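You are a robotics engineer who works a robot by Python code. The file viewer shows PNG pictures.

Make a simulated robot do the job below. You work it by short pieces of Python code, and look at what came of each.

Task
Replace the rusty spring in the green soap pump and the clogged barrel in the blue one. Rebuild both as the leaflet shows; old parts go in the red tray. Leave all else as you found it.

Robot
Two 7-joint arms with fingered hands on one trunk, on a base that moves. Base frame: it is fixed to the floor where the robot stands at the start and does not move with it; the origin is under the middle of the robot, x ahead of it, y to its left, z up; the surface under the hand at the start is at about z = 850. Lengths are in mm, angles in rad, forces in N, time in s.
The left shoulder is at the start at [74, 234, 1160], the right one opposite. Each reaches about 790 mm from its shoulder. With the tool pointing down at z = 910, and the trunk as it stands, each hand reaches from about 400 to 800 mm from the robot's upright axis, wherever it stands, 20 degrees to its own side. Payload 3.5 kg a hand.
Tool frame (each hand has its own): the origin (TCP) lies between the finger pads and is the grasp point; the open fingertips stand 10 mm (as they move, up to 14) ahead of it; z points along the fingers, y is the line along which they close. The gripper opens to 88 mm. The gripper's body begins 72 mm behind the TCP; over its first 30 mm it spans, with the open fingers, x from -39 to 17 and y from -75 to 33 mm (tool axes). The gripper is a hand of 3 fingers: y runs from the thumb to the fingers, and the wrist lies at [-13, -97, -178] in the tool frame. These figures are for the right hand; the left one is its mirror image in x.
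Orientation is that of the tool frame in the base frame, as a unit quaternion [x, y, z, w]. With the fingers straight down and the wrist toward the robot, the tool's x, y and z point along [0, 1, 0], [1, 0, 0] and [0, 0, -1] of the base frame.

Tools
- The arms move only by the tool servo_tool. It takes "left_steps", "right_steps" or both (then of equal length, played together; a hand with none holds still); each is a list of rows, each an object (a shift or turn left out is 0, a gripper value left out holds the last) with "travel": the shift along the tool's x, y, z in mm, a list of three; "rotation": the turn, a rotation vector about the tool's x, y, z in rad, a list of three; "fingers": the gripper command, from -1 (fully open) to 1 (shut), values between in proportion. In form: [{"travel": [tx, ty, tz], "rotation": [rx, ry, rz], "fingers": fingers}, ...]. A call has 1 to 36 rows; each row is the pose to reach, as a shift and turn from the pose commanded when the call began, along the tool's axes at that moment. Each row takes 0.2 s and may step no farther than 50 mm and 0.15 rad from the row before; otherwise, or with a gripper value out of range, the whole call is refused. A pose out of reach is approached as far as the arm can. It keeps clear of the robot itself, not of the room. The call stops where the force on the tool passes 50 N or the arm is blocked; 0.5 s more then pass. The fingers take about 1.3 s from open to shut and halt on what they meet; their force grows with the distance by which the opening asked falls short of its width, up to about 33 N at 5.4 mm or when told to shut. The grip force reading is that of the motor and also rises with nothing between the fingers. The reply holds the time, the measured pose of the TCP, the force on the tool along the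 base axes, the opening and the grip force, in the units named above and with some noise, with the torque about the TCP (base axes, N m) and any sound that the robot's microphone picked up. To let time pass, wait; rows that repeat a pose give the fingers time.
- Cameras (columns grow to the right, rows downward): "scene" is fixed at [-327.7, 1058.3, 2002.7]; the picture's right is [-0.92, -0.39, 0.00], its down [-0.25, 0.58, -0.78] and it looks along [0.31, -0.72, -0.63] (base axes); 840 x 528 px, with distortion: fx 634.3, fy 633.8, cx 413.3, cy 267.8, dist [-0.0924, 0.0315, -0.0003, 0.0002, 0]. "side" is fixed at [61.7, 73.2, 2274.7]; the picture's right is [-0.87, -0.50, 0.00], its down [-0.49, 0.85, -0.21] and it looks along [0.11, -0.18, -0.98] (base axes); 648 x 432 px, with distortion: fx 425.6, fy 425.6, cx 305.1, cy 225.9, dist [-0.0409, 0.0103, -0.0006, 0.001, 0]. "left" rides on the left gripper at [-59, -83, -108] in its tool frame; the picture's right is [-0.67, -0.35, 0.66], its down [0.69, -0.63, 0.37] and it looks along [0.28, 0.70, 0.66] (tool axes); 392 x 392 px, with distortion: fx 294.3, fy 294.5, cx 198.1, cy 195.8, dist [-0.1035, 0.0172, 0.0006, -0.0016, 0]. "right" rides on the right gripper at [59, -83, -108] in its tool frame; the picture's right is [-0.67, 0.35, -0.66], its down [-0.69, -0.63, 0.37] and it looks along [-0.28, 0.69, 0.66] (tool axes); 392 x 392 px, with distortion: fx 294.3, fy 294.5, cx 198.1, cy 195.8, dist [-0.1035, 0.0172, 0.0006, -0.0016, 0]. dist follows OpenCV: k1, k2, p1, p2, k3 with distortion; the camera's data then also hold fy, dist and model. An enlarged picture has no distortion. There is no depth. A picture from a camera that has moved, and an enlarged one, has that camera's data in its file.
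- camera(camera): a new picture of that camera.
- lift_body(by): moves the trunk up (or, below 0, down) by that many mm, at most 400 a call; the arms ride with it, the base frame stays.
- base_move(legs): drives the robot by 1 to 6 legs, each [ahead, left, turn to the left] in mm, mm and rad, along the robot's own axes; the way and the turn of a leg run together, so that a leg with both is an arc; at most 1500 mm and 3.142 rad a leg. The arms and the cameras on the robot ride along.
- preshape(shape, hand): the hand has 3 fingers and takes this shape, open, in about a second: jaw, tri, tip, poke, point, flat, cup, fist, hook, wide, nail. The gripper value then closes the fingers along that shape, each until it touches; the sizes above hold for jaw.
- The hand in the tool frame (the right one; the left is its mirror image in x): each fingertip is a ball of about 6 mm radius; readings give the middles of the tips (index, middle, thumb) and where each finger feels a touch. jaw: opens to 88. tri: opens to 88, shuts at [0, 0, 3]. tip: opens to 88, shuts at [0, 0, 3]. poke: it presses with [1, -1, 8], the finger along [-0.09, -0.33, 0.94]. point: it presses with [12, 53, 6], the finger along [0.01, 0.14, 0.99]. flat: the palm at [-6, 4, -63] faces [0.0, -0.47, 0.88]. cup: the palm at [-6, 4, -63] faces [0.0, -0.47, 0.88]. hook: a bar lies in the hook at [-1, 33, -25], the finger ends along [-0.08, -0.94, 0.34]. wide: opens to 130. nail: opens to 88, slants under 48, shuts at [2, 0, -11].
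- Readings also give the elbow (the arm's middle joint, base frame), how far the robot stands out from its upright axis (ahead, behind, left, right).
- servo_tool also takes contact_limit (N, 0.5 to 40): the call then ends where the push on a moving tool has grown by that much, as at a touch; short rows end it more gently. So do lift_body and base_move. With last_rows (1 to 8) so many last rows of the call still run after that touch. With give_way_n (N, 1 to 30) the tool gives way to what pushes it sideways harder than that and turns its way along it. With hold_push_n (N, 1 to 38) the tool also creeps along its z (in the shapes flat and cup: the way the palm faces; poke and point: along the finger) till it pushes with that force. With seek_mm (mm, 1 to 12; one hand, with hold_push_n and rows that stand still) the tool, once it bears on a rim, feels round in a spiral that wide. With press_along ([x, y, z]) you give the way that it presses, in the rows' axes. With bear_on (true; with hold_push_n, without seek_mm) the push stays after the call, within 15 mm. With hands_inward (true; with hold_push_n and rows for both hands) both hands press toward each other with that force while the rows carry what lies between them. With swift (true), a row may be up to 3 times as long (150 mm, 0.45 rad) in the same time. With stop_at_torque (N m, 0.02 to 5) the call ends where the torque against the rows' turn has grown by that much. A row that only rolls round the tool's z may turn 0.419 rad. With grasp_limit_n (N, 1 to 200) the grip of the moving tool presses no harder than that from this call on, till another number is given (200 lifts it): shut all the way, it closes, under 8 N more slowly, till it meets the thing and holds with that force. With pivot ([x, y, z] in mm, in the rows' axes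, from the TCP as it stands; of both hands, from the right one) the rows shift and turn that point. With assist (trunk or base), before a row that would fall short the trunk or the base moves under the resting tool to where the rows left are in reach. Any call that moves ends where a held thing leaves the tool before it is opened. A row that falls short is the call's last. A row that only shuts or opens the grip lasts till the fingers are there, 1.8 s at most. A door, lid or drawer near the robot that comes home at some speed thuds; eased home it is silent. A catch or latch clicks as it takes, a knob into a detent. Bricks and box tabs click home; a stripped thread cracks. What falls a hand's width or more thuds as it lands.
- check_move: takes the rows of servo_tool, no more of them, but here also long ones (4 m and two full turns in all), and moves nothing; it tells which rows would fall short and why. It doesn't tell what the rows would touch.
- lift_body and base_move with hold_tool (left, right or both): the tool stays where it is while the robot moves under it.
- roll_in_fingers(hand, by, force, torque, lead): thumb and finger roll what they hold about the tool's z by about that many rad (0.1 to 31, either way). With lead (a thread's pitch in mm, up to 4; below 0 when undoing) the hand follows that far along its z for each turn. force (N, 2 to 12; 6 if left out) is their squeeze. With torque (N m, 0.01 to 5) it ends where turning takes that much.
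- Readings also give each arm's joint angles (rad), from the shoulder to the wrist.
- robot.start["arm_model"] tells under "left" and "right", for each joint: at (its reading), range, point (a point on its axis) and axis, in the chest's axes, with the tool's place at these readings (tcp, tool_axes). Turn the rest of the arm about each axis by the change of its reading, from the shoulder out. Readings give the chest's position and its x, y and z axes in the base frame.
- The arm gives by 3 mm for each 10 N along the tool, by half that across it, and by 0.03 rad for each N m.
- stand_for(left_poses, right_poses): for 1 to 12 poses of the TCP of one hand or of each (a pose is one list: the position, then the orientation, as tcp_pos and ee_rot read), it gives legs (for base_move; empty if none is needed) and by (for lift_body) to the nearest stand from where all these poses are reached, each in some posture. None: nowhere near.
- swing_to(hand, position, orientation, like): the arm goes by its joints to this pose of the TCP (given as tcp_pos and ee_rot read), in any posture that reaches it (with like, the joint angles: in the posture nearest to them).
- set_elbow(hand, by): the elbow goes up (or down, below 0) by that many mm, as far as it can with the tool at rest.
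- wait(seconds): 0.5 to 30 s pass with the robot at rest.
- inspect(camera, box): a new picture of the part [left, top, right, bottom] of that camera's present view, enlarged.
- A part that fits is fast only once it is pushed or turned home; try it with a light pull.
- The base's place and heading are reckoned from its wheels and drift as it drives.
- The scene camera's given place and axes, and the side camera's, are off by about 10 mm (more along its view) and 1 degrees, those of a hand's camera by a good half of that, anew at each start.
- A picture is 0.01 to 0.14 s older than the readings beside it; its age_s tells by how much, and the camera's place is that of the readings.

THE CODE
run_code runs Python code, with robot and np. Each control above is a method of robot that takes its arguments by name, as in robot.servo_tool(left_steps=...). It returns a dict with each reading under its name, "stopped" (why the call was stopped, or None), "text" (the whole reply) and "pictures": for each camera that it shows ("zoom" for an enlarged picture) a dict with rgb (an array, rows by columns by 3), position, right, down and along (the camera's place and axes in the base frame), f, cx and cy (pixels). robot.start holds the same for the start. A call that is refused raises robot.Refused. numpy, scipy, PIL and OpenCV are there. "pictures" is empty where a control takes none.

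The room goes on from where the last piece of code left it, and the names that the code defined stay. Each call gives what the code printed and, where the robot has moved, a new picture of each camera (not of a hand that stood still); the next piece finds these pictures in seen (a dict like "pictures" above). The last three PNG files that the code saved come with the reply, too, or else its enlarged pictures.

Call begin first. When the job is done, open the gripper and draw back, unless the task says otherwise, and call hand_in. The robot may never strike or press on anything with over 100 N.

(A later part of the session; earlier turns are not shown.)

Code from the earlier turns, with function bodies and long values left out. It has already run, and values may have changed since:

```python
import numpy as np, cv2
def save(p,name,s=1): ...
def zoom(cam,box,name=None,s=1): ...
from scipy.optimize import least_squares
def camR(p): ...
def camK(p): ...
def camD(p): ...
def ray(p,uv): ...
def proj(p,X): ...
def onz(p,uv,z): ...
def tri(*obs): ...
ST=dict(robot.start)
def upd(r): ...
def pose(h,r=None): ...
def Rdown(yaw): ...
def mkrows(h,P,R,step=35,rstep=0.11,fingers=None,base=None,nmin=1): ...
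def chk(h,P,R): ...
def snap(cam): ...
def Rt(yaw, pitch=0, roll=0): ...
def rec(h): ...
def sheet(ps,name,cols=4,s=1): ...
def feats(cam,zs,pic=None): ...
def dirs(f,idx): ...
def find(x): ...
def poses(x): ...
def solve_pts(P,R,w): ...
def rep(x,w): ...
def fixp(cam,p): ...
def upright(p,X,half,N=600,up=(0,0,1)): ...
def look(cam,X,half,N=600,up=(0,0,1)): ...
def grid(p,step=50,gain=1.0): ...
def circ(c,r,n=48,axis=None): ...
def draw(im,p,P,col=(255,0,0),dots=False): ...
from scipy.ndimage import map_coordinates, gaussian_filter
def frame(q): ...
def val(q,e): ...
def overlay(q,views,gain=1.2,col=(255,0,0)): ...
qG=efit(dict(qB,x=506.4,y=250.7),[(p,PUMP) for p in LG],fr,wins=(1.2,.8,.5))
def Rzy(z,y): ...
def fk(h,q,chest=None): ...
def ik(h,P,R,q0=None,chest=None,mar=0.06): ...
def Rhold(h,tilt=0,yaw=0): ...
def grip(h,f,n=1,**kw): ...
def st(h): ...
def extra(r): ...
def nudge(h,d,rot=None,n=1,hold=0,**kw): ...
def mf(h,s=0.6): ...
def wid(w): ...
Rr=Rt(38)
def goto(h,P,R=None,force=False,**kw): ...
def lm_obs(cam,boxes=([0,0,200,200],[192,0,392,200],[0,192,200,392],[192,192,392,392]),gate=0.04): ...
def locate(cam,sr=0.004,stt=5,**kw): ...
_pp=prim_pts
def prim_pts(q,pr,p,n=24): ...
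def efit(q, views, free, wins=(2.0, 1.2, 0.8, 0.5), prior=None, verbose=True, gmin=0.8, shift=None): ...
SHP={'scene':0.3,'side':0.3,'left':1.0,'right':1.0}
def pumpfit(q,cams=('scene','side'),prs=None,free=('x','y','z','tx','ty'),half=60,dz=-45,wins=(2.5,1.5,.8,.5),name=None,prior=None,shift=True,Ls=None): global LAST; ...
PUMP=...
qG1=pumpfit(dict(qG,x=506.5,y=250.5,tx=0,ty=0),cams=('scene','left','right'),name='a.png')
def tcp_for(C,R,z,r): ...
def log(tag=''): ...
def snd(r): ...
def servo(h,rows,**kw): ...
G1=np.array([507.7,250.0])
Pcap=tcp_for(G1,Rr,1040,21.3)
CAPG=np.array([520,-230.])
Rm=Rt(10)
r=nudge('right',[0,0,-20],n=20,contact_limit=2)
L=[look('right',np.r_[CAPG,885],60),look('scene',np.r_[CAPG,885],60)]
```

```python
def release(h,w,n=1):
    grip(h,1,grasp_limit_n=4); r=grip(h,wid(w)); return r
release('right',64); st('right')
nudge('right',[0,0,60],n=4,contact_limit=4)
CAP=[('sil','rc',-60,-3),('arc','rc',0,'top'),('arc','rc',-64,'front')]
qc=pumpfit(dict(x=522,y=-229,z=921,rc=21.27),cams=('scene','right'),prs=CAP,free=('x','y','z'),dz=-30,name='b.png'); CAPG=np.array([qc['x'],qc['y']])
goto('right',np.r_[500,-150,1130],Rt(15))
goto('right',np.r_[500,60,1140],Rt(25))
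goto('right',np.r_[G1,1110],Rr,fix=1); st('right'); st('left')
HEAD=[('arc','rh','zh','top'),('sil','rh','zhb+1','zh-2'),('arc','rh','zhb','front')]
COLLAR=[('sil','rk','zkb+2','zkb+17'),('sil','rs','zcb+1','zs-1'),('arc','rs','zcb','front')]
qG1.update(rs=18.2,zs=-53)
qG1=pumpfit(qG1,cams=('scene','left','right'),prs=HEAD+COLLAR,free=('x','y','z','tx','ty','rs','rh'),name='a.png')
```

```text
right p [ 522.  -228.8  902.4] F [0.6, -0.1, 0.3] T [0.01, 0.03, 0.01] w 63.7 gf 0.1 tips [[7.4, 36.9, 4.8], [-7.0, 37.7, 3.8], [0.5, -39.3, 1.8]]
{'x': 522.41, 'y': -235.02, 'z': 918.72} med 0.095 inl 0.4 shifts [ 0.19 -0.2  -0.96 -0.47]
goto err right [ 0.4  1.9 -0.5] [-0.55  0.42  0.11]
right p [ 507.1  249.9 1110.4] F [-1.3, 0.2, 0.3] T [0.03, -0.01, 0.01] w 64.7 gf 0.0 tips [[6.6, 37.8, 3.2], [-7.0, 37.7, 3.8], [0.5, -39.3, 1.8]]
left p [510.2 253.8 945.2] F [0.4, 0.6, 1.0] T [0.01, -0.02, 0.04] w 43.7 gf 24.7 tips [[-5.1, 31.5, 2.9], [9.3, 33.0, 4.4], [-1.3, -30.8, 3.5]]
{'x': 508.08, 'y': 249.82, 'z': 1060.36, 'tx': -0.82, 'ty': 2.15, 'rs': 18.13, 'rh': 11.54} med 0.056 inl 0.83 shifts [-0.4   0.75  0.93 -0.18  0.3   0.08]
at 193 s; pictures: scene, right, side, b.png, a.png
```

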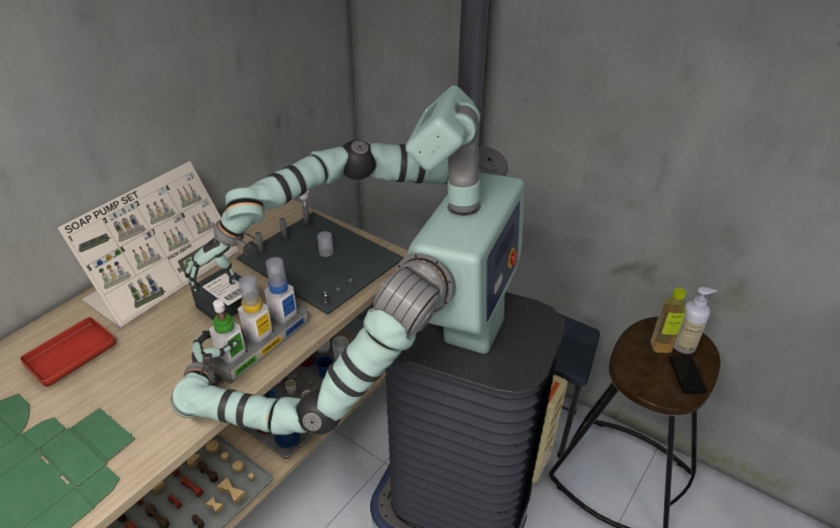

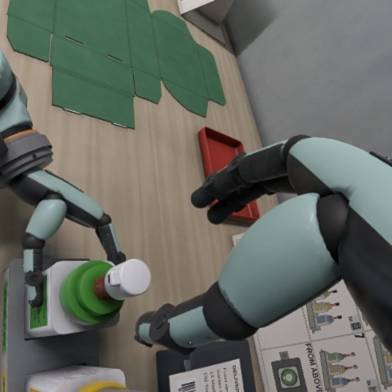

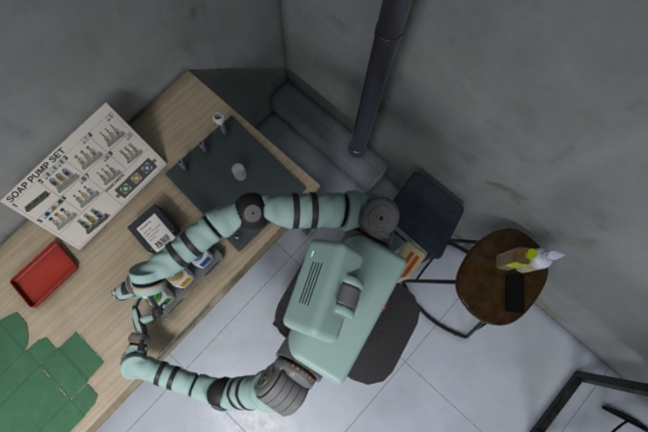

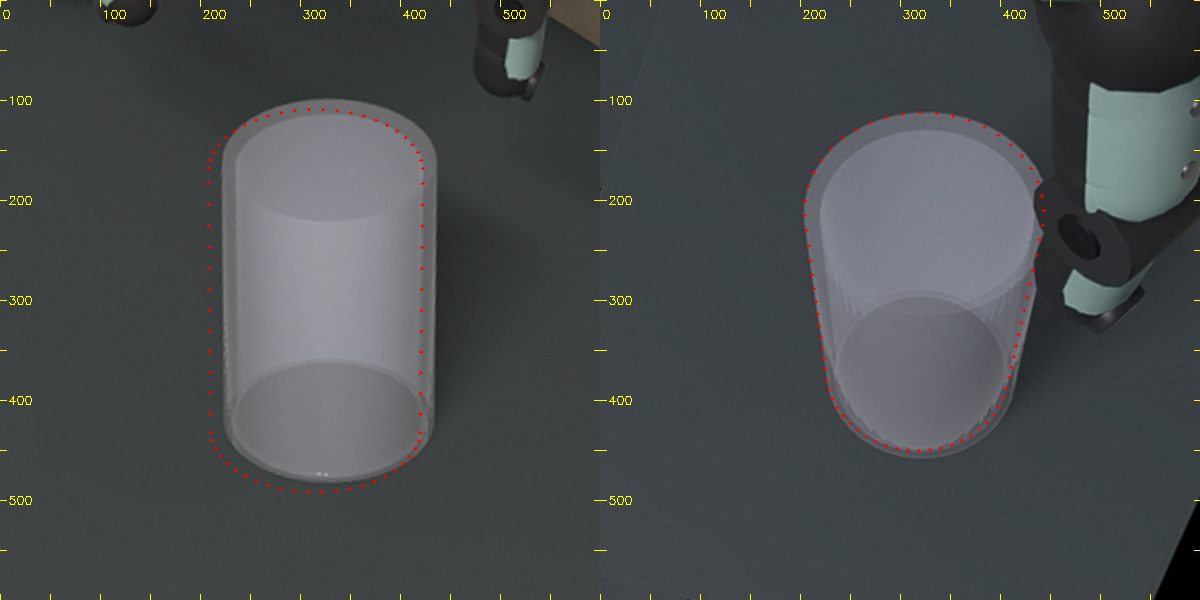

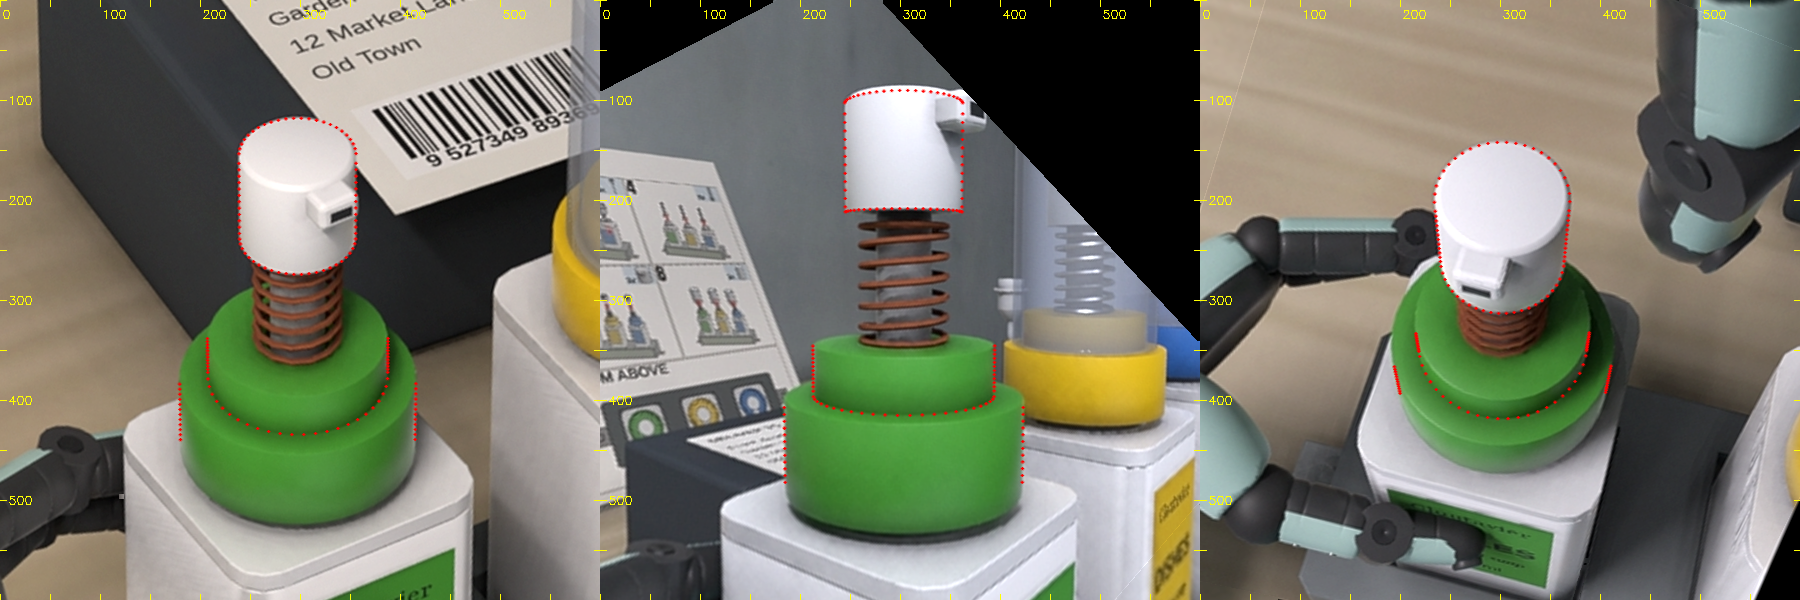

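```python
G1=np.array([507.7,250.0])
grip('right',wid(46))
goto('right',tcp_for(G1,Rr,1075,11.5),Rr,step=12,contact_limit=5)
goto('right',tcp_for(G1,Rr,1045,11.5),Rr,step=8,contact_limit=4,fix=2); st('right')
r=grip('right',1,grasp_limit_n=6); st('right'); print(r.get('right_touch'))
r=grip('right',1,grasp_limit_n=12); st('right'); log('gripped')
headG_pose=pose('right')
for i in range(3):
    r=nudge('right',[0,0,2],n=2,contact_limit=10); rr=log(i)
    if r['stopped'] or rr['right_mean force'][2]<-10: break
def three(X,half=45,cams=('left','scene','right'),name='a.png',gain=1.2):
    global L
    L=[look(c,X,half) for c in cams]; sheet([grid(p,gain=gain) for p in L],name,len(L))
three(np.r_[G1,1030])
```

```text
goto err right [ 1.08 -1.75  0.8 ] [-0.16  0.46 -0.1 ]
right p [ 508.2  247.8 1045.8] F [0.1, -0.3, 0.2] T [-0.02, -0.04, -0.01] w 46.5 gf 0.2 tips [[6.8, 29.1, 4.0], [-7.5, 30.0, 3.8], [-0.2, -30.9, 2.0]]
right p [ 508.   248.  1045.5] F [1.4, 0.6, -0.8] T [0.03, -0.02, -0.01] w 13.7 gf 6.2 tips [[6.5, 10.6, 4.0], [-6.2, 12.6, 3.8], [0.6, -16.2, 2.4]]
[[5.8, 8.0, 3.8], [-6.3, 8.7, 3.7], [-1.0, -11.5, 1.5]]
right p [ 508.1  248.  1045.4] F [-0.1, 0.3, 0.0] T [0.01, -0.03, 0.0] w 15.3 gf 12.1 tips [[6.7, 9.3, 2.7], [-6.8, 13.4, 3.6], [-0.1, -16.7, 1.7]]
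gripped R [ 508.1  248.1 1045.6] [ 0.71  0.84 -0.23] 14.1 | L [510.2 253.6 945.2] [-0.56 -0.15  1.01] 43.7
0 R [ 507.   249.2 1049.3] [0.09 0.34 0.02] 14.0 | L [510.2 253.7 945.2] [-0.52 -0.3   1.05] 43.7
1 R [ 506.5  249.7 1051.1] [ 0.17  0.4  -0.32] 14.0 | L [510.2 253.7 945.2] [-0.18 -0.09  1.21] 43.7
2 R [ 507.3  249.6 1052.8] [ 0.74  0.99 -0.9 ] 13.6 | L [510.1 253.6 945.5] [-0.78 -0.86  2.45] 43.9
at 206 s; pictures: scene, right, side, a.png
```

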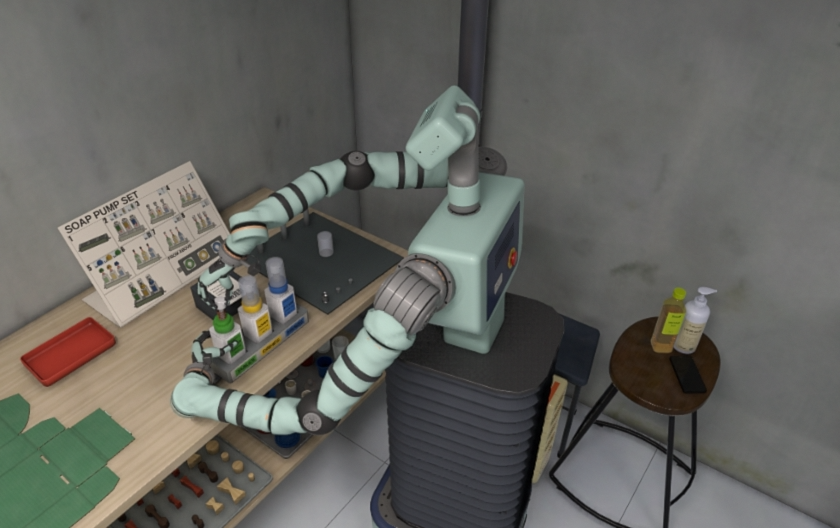

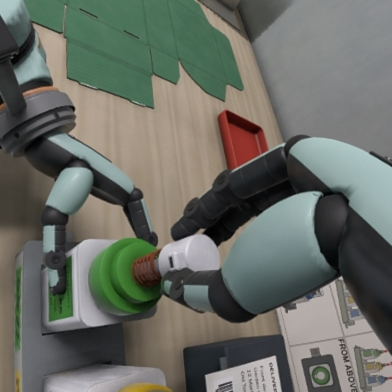

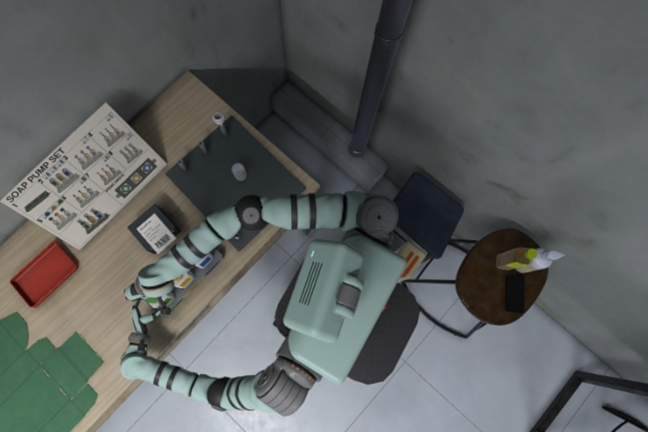

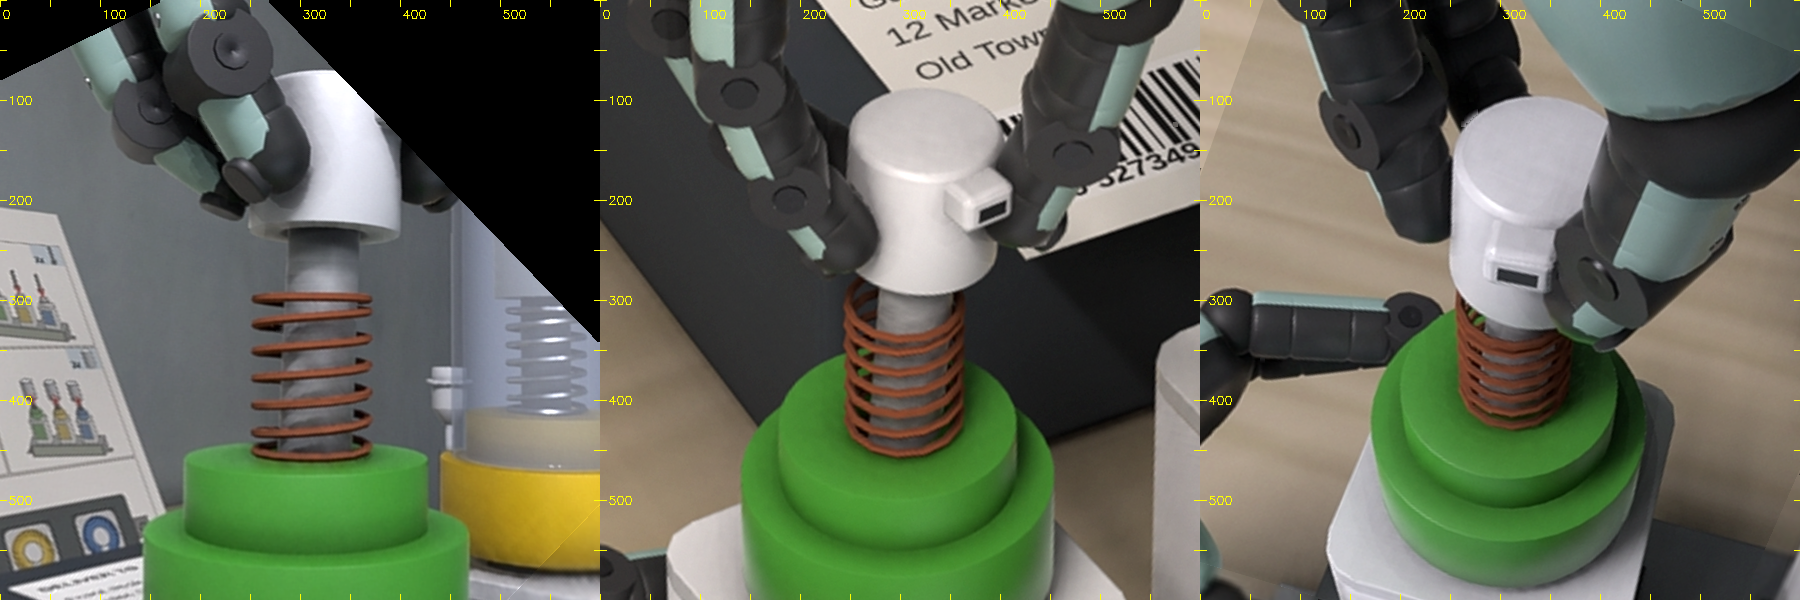

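```python
def ptool(h,X):
    p,R=pose(h); return R.inv().apply(np.array(X)-p)
qk=pumpfit(qG1,prs=COLLAR,free=('x','y','z'),Ls=L)
HD=[('sil','rh',1,19),('arc','rh',0,'front'),('arc','rh',21,'top')]
qh=dict(x=506.3,y=246.9,z=1040.5,tx=0,ty=0,rh=11.53)
qh=pumpfit(qh,prs=HD,Ls=L,shift=False,wins=(1.5,1,.6,.4),name='b.png')
print('in tool',ptool('right',frame(qh)[0]))
d=np.r_[qk['x']-qh['x'],qk['y']-qh['y'],0]; print(d)
nudge('right',d*0.8,n=2); log('centred')
for i in range(3):
    r=nudge('right',[0,0,2],n=2,contact_limit=10); rr=log(i)
    if r['stopped'] or rr['right_mean force'][2]<-10: break
three(np.r_[G1,1035])
```

```text
{'x': 507.92, 'y': 249.71, 'z': 1059.92} med 0.052 inl 0.84 shifts [ 0.98 -0.72 -0.43  0.45  0.81 -0.4 ]
{'x': 506.5, 'y': 246.36, 'z': 1039.58, 'tx': -6.54, 'ty': -54.88} med 0.076 inl 0.64 shifts 
in tool [-2.1  -2.52 13.23]
[1.43 3.36 0.  ]
centred R [ 509.1  250.4 1053.5] [-0.26  0.23 -0.18] 13.9 | L [510.2 253.6 945.5] [-0.35 -0.68  2.62] 43.9
0 R [ 507.7  250.1 1055. ] [-0.08  0.13 -0.37] 14.0 | L [510.2 253.7 945.5] [-0.35 -0.68  2.31] 43.9
1 R [ 506.6  250.  1058.3] [-0.03  0.03 -0.43] 14.0 | L [510.1 253.7 945.5] [ 0.03 -0.14  2.68] 43.9
2 R [ 508.2  250.8 1059.7] [-0.07  0.31 -0.13] 14.0 | L [510.2 253.7 945.2] [-0.17 -0.13  2.  ] 44.0
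at 211 s; pictures: scene, right, side, b.png, a.png
```

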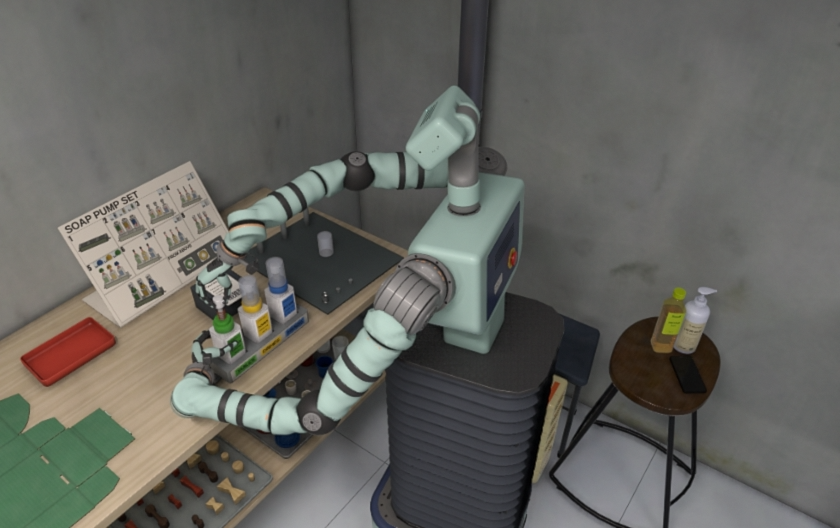

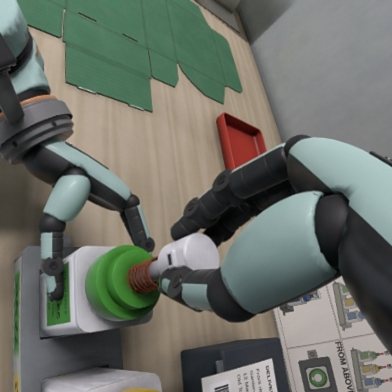

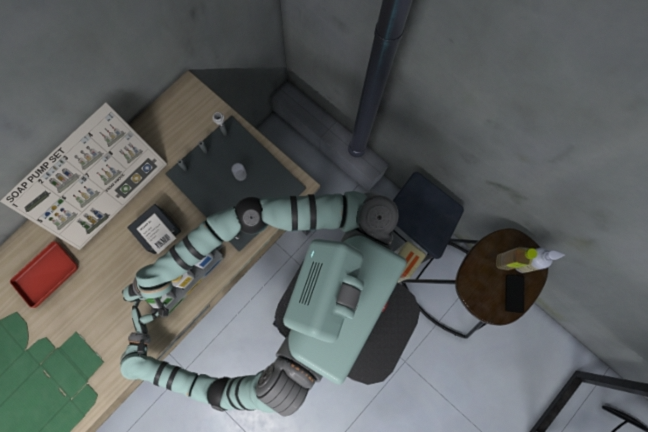

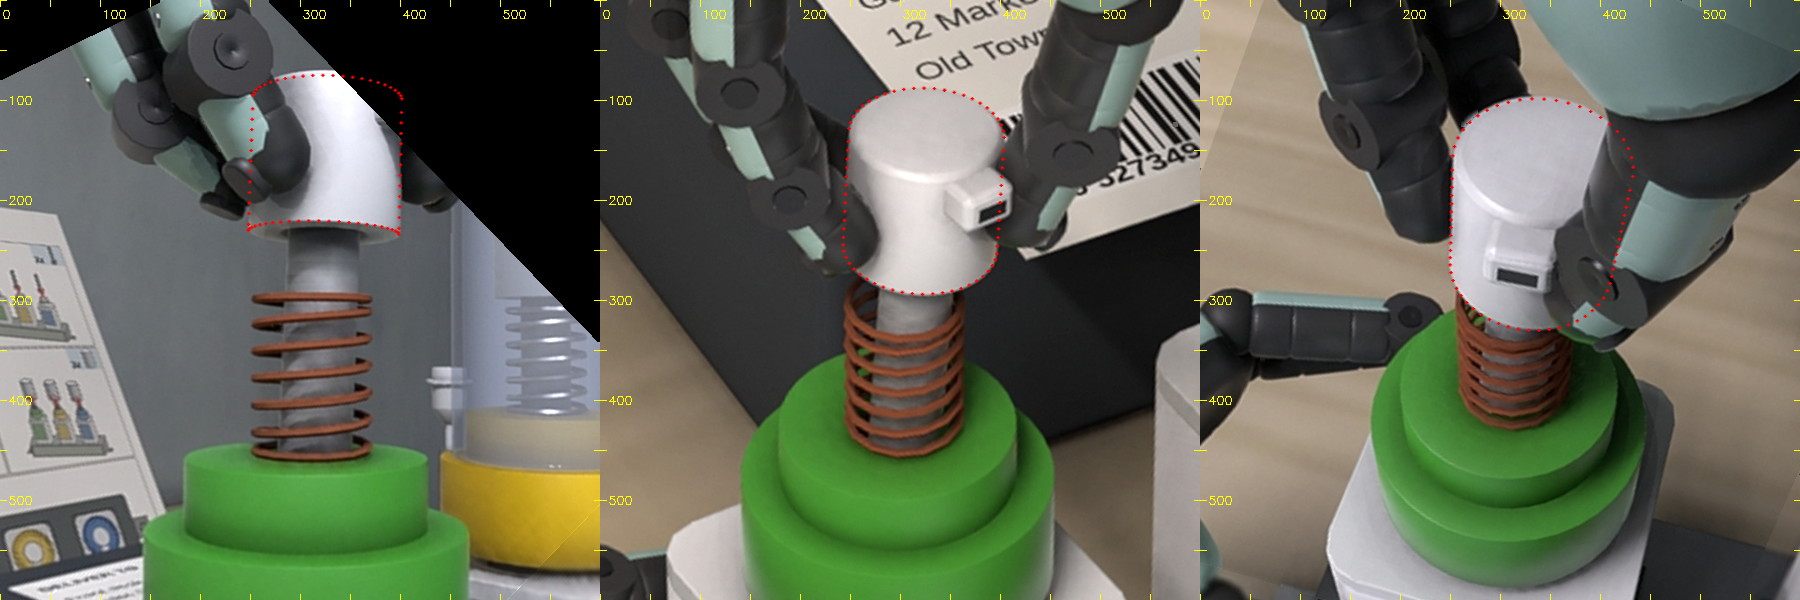

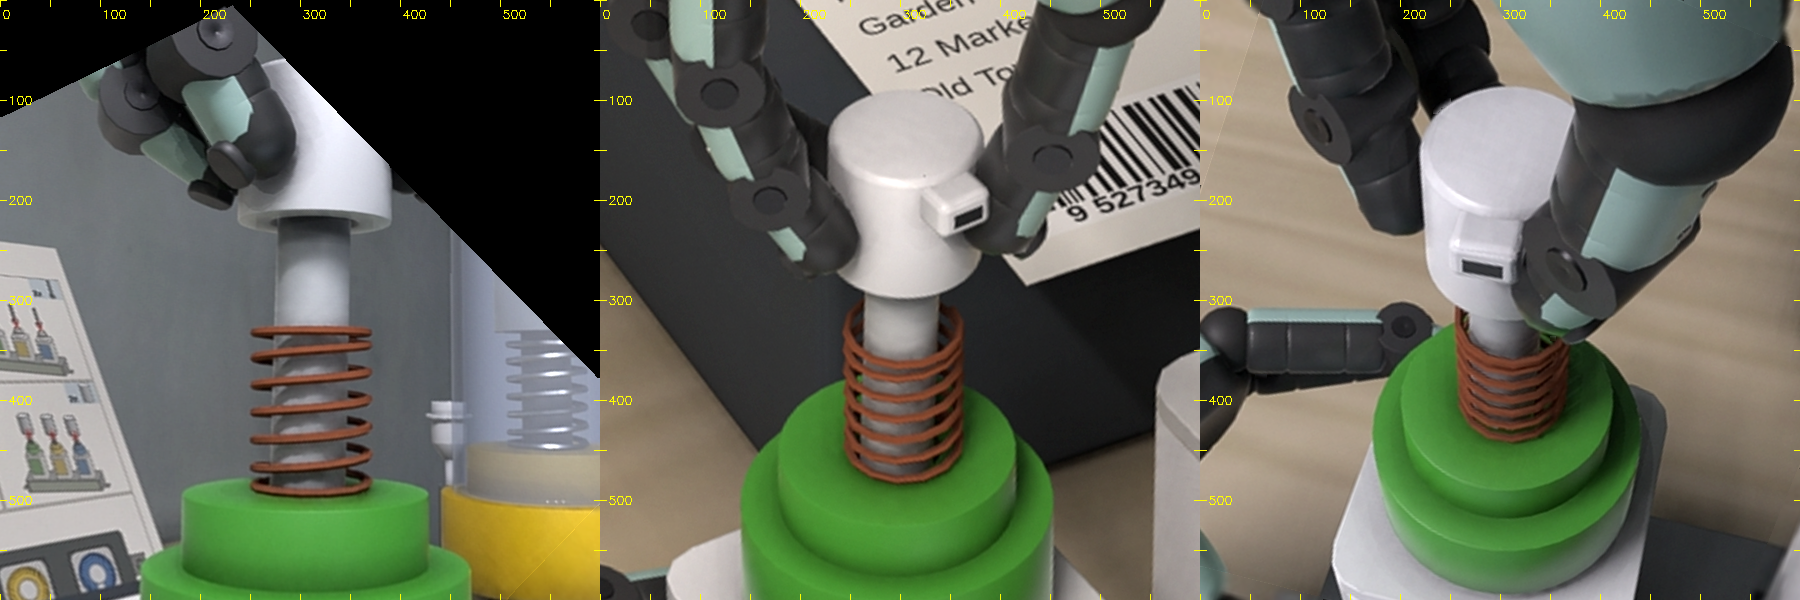

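```python
for i in range(3):
    r=nudge('right',[0,0,3],n=3,contact_limit=8); rr=log(i)
    if r['stopped'] or rr['right_mean force'][2]<-8: break
three(np.r_[G1,1040])
```

```text
0 R [ 507.7  250.7 1061.9] [-0.07  0.25 -0.71] 14.4 | L [510.2 253.7 945.2] [-0.05 -0.13  1.93] 44.0
1 R [ 508.8  249.9 1063.5] [ 0.87  0.53 -4.92] 13.2 | L [509.  253.3 945.6] [-0.93 -0.36  4.03] 44.0
2 R [ 508.   251.9 1066. ] [ 0.13  0.09 -7.49] 13.8 | L [509.4 254.2 947.2] [-0.48 -0.58  6.29] 44.0
at 215 s; pictures: scene, right, side, a.png
```

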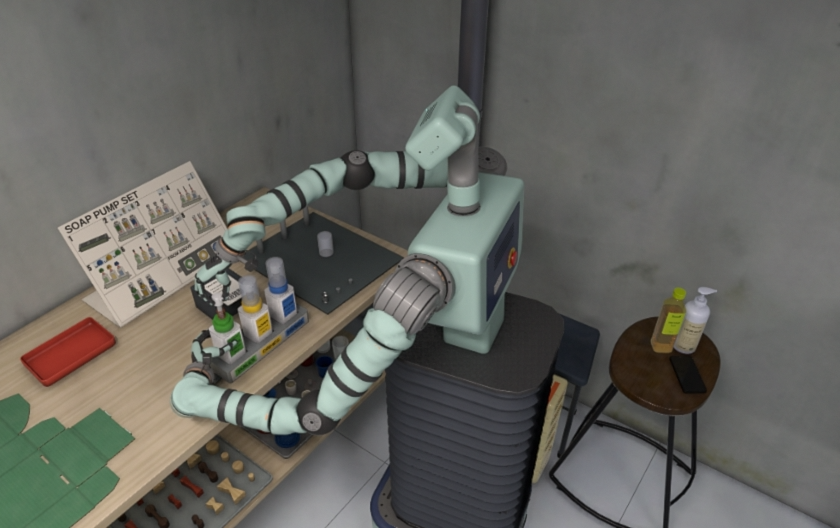

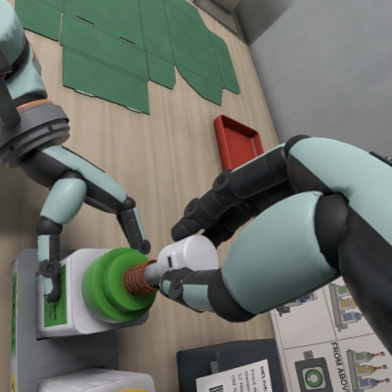

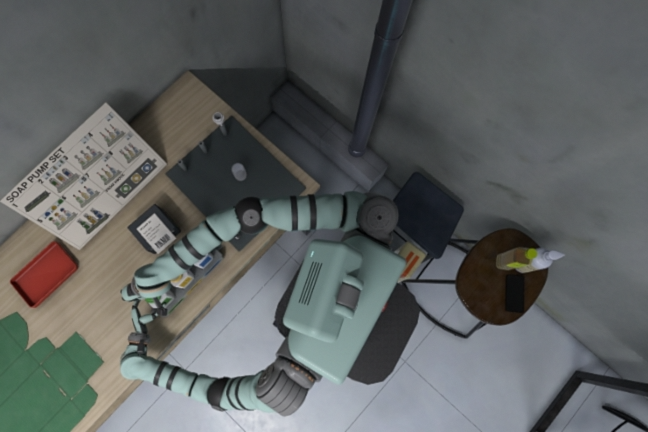

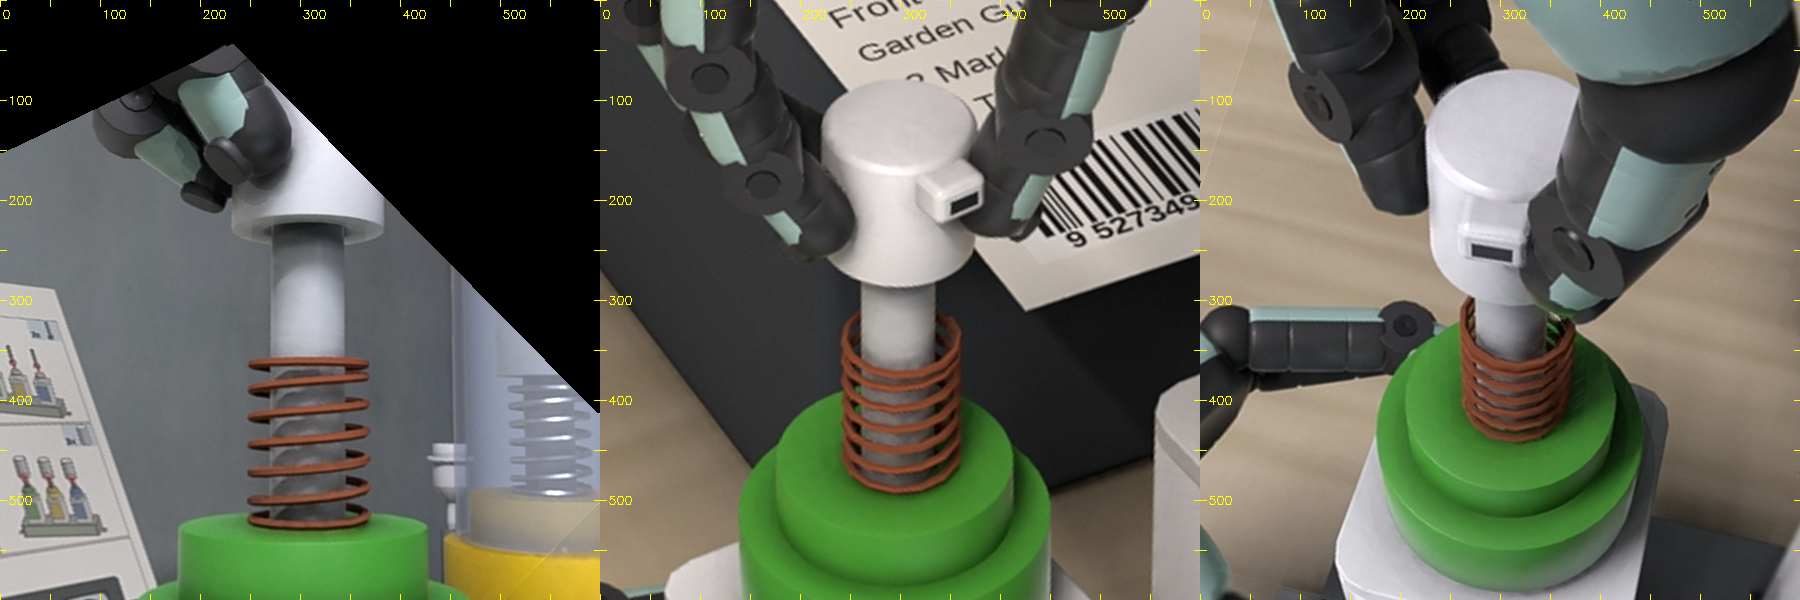

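```python
r=grip('right',1,grasp_limit_n=20); log('grip')
for i in range(7):
    r=nudge('right',[0,0,1.5],n=2,contact_limit=10); rr=log(i)
    fz=rr['right_mean force'][2]
    if r['stopped'] or fz<-24 or fz>-2: break
st('right')
three(np.r_[G1,1040])
```

```text
grip R [ 508.7  250.6 1066.8] [ 0.28  0.25 -7.01] 9.9 | L [509.2 254.3 946.9] [-0.81  0.11  5.78] 44.0
0 R [ 509.2  252.5 1068.5] [ 0.28 -0.12 -7.38] 9.9 | L [509.3 254.3 947.1] [-0.46 -0.05  6.49] 44.0
1 R [ 507.7  252.7 1068. ] [ 1.07  0.07 -7.1 ] 10.2 | L [509.  254.5 947.1] [-2.68  0.37  7.11] 43.9
2 R [ 508.7  251.7 1072.8] [ 0.45 -0.28 -0.5 ] 11.6 | L [510.4 253.3 945.1] [-0.39  0.07  1.73] 44.0
right p [ 508.7  251.7 1072.8] F [0.6, 0.2, 0.9] T [0.02, 0.03, -0.04] w 11.6 gf 20.0 tips [[5.6, 10.5, 2.8], [-4.0, 9.6, 3.2], [3.3, -15.8, 2.1]]
at 220 s; pictures: scene, right, side, a.png
```

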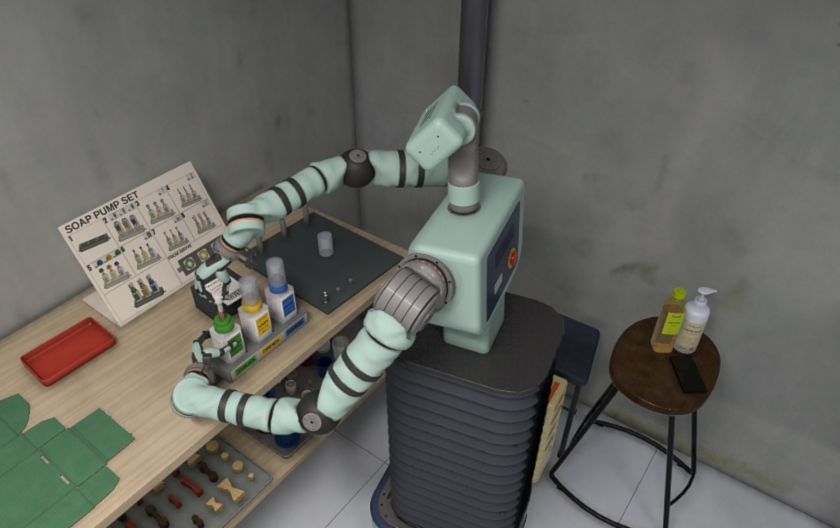

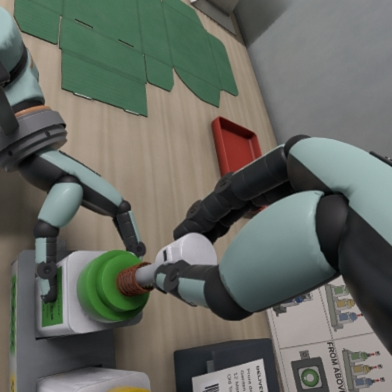

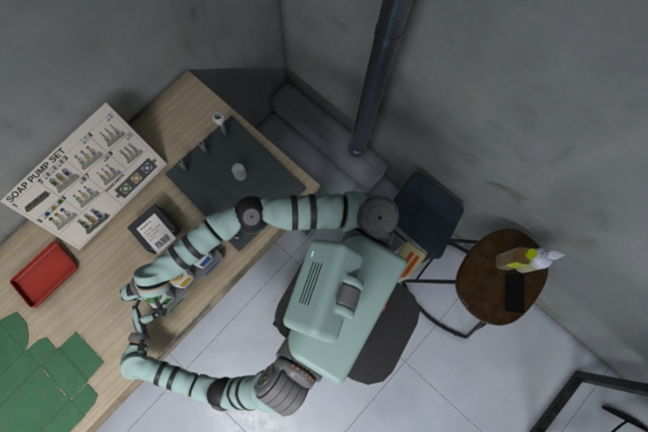

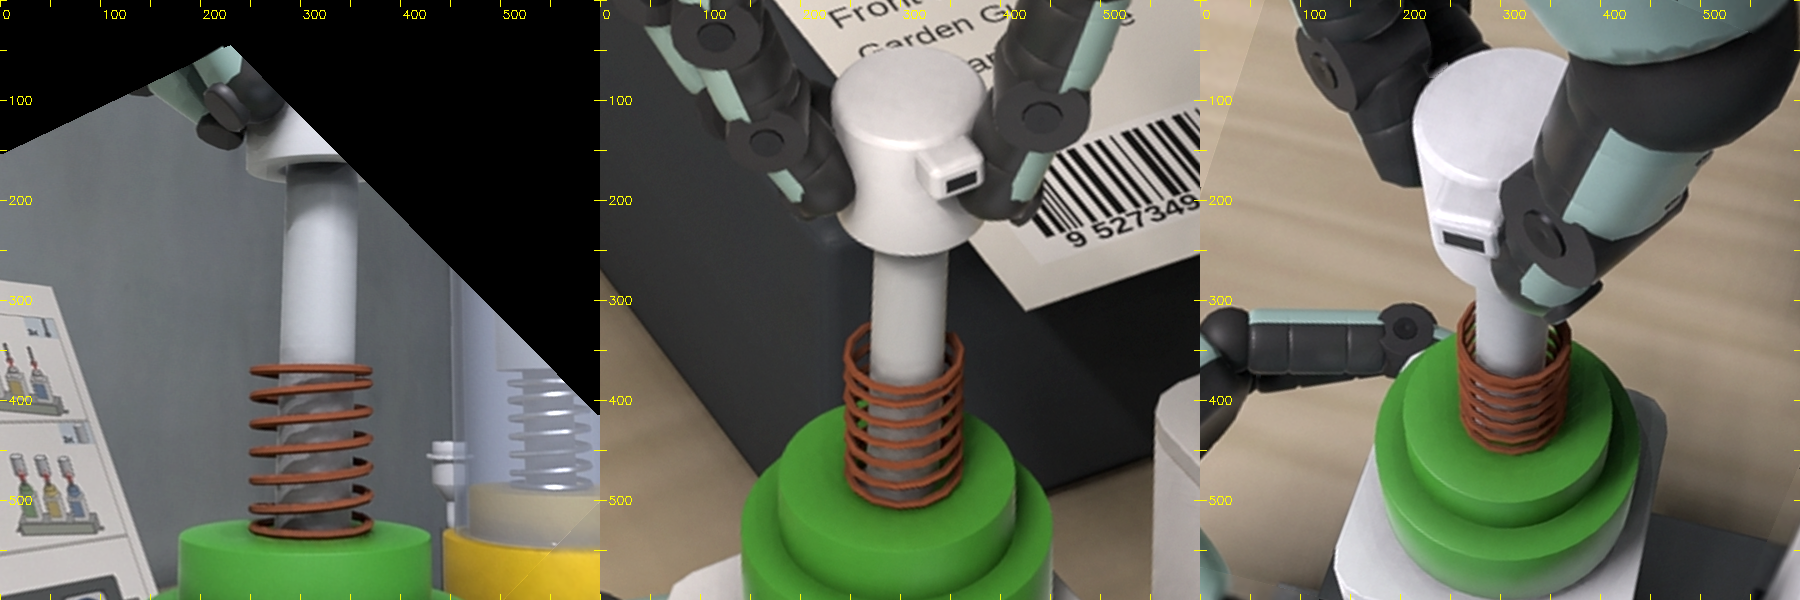

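```python
r=grip('right',1,grasp_limit_n=10)
for i in range(4):
    r=nudge('right',[0,0,3],n=3,contact_limit=8); rr=log(i)
    if r['stopped'] or rr['right_mean force'][2]<-8: break
st('right')
three(np.r_[G1,1045])
```

```text
0 R [ 509.4  250.6 1075.5] [-0.01  0.37 -0.26] 12.5 | L [510.5 253.3 945.2] [0.56 0.08 1.63] 44.0
1 R [ 508.9  250.5 1079.5] [-0.11  0.04 -0.09] 12.9 | L [510.5 253.3 945.2] [0.29 0.44 1.22] 44.0
2 R [ 508.6  251.6 1081.2] [-0.24  0.31 -0.06] 12.9 | L [510.5 253.3 945.2] [0.17 0.23 1.79] 44.0
3 R [ 507.7  250.7 1084.5] [-0.41  0.15  0.02] 12.9 | L [510.4 253.3 945.2] [ 0.05 -0.06  1.45] 44.0
right p [ 507.7  250.7 1084.5] F [0.1, -0.5, 0.3] T [0.02, -0.03, -0.03] w 12.9 gf 9.8 tips [[7.7, 8.4, 2.2], [-8.0, 12.9, 2.8], [-0.1, -15.7, 1.9]]
at 227 s; pictures: scene, right, side, a.png
```

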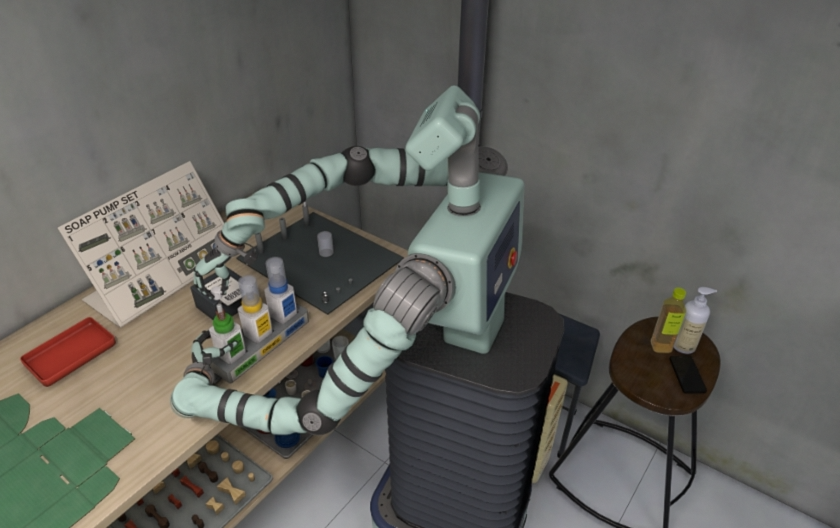

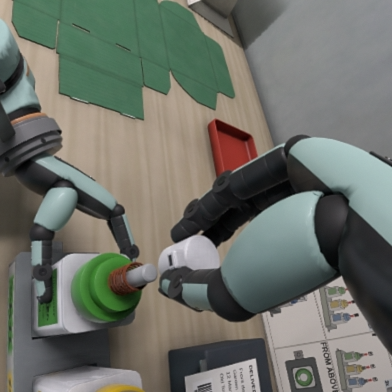

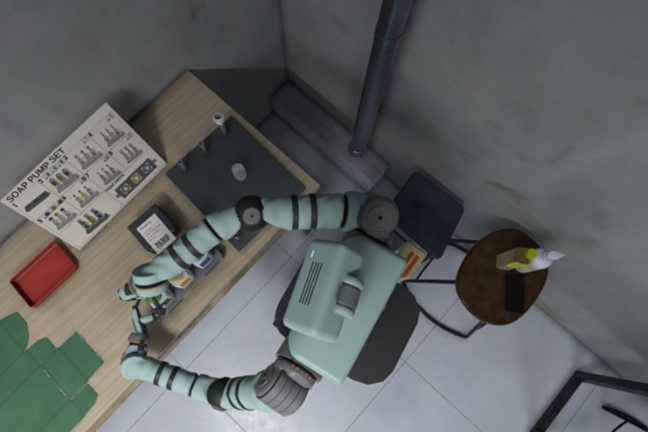

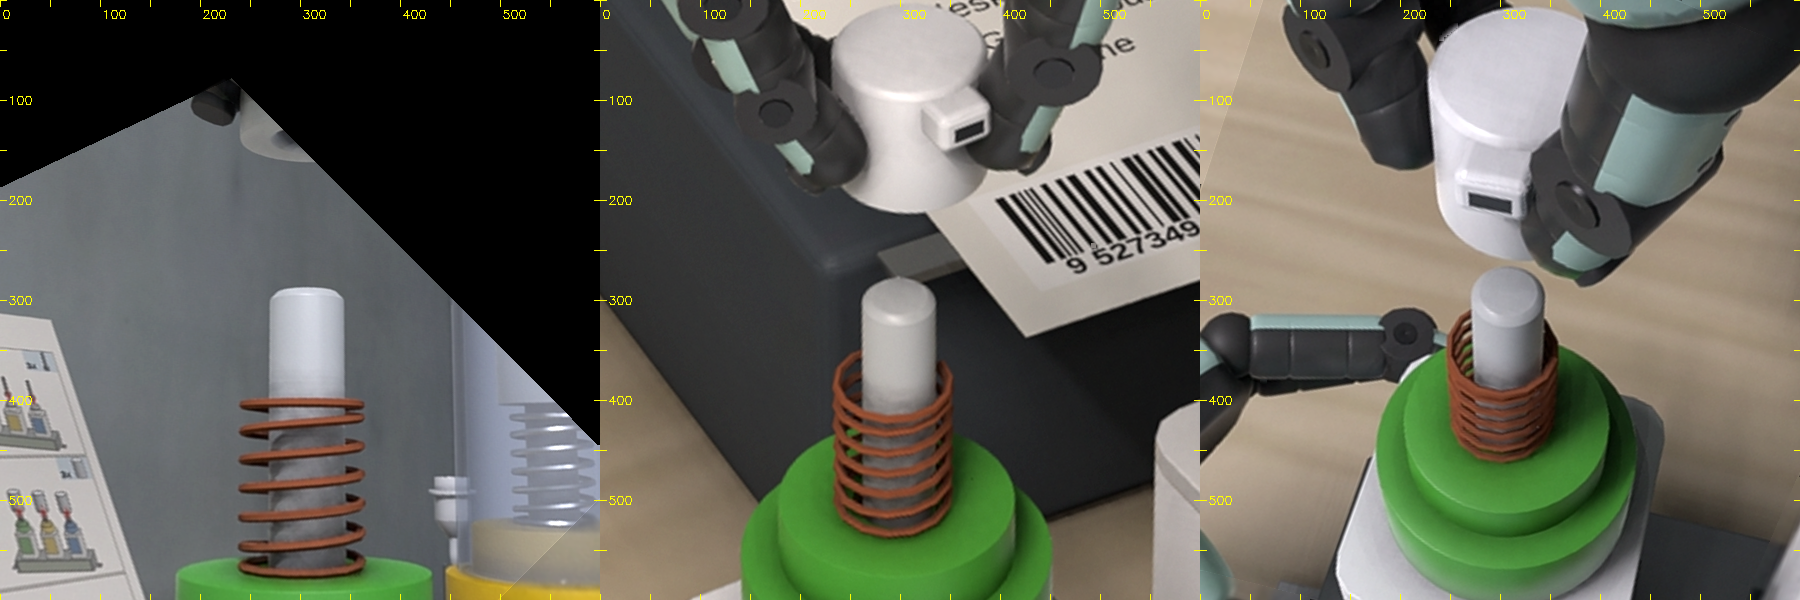

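```python
qk=pumpfit(qG1,prs=COLLAR,free=('x','y','z'),Ls=L)
STEM=[('sil','rst',-14,-1.5),('arc','rst-0.3',-0.5,'top')]
qs=pumpfit(dict(x=507.9,y=249.8,z=1047.5,rst=5.5),prs=STEM,free=('x','y','z','rst'),Ls=L,shift=False,wins=(1.5,1,.6,.4))
qh=pumpfit(dict(qh,x=507,y=248.5,z=1071,tx=0,ty=0),prs=HD,Ls=L[1:],shift=False,wins=(1.5,1,.6,.4),name='b.png')
print('in tool',ptool('right',frame(qh)[0]))
goto('right',np.r_[505,245,1125],Rr)
goto('right',np.r_[490,60,1135],Rt(25))
HEADG=np.array([470,-160.]); RmH=Rt(15)
goto('right',np.r_[HEADG,1100],RmH)
goto('right',np.r_[HEADG,930],RmH)
goto('right',np.r_[HEADG,882],RmH,step=15,fix=1,contact_limit=4)
r=nudge('right',[0,0,-16],n=16,contact_limit=2); st('right'); log()
three(np.r_[HEADG,870],cams=('scene','right'))
```

```text
{'x': 507.69, 'y': 250.62, 'z': 1059.99} med 0.052 inl 0.51 shifts [ 0.87  0.15 -0.12  0.13  1.31 -0.51]
{'x': 507.42, 'y': 250.24, 'z': 1046.47, 'rst': 5.53} med 0.071 inl 0.78 shifts 
{'x': 507.48, 'y': 247.96, 'z': 1070.36, 'tx': -7.58, 'ty': 6.95} med 0.059 inl 0.58 shifts 
in tool [-2.08 -1.7  14.16]
goto err right [ 0.2 -0.5  2. ] [-0.19  0.12 -0.09]
goto err right [-2.4 -0.9 -2.2] [ 0.02 -0.16 -0.3 ]
goto err right [1.8 3.  2.4] [0.05 0.25 0.27]
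Traceback (most recent call last):
  File "code36", line 12, in <module>
    goto('right',np.r_[HEADG,882],RmH,step=15,fix=1,contact_limit=4)
    ~~~~^^^^^^^^^^^^^^^^^^^^^^^^^^^^^^^^^^^^^^^^^^^^^^^^^^^^^^^^^^^^
  File "code25", line 6, in goto
    if not t.startswith('every') and not force: raise RuntimeError(t.split('\n')[0])
                                                ^^^^^^^^^^^^^^^^^^^^^^^^^^^^^^^^^^^^
RuntimeError: right hand would fall short: row 1 (row 1: joint 5 at its end (1 is at the shoulder); short by 6.0 mm and 0.0 rad; another posture of the arm reaches the last pose; with assist the robot looks for a place from which the rows are in reach)
at 234 s; pictures: scene, right, side, b.png
```

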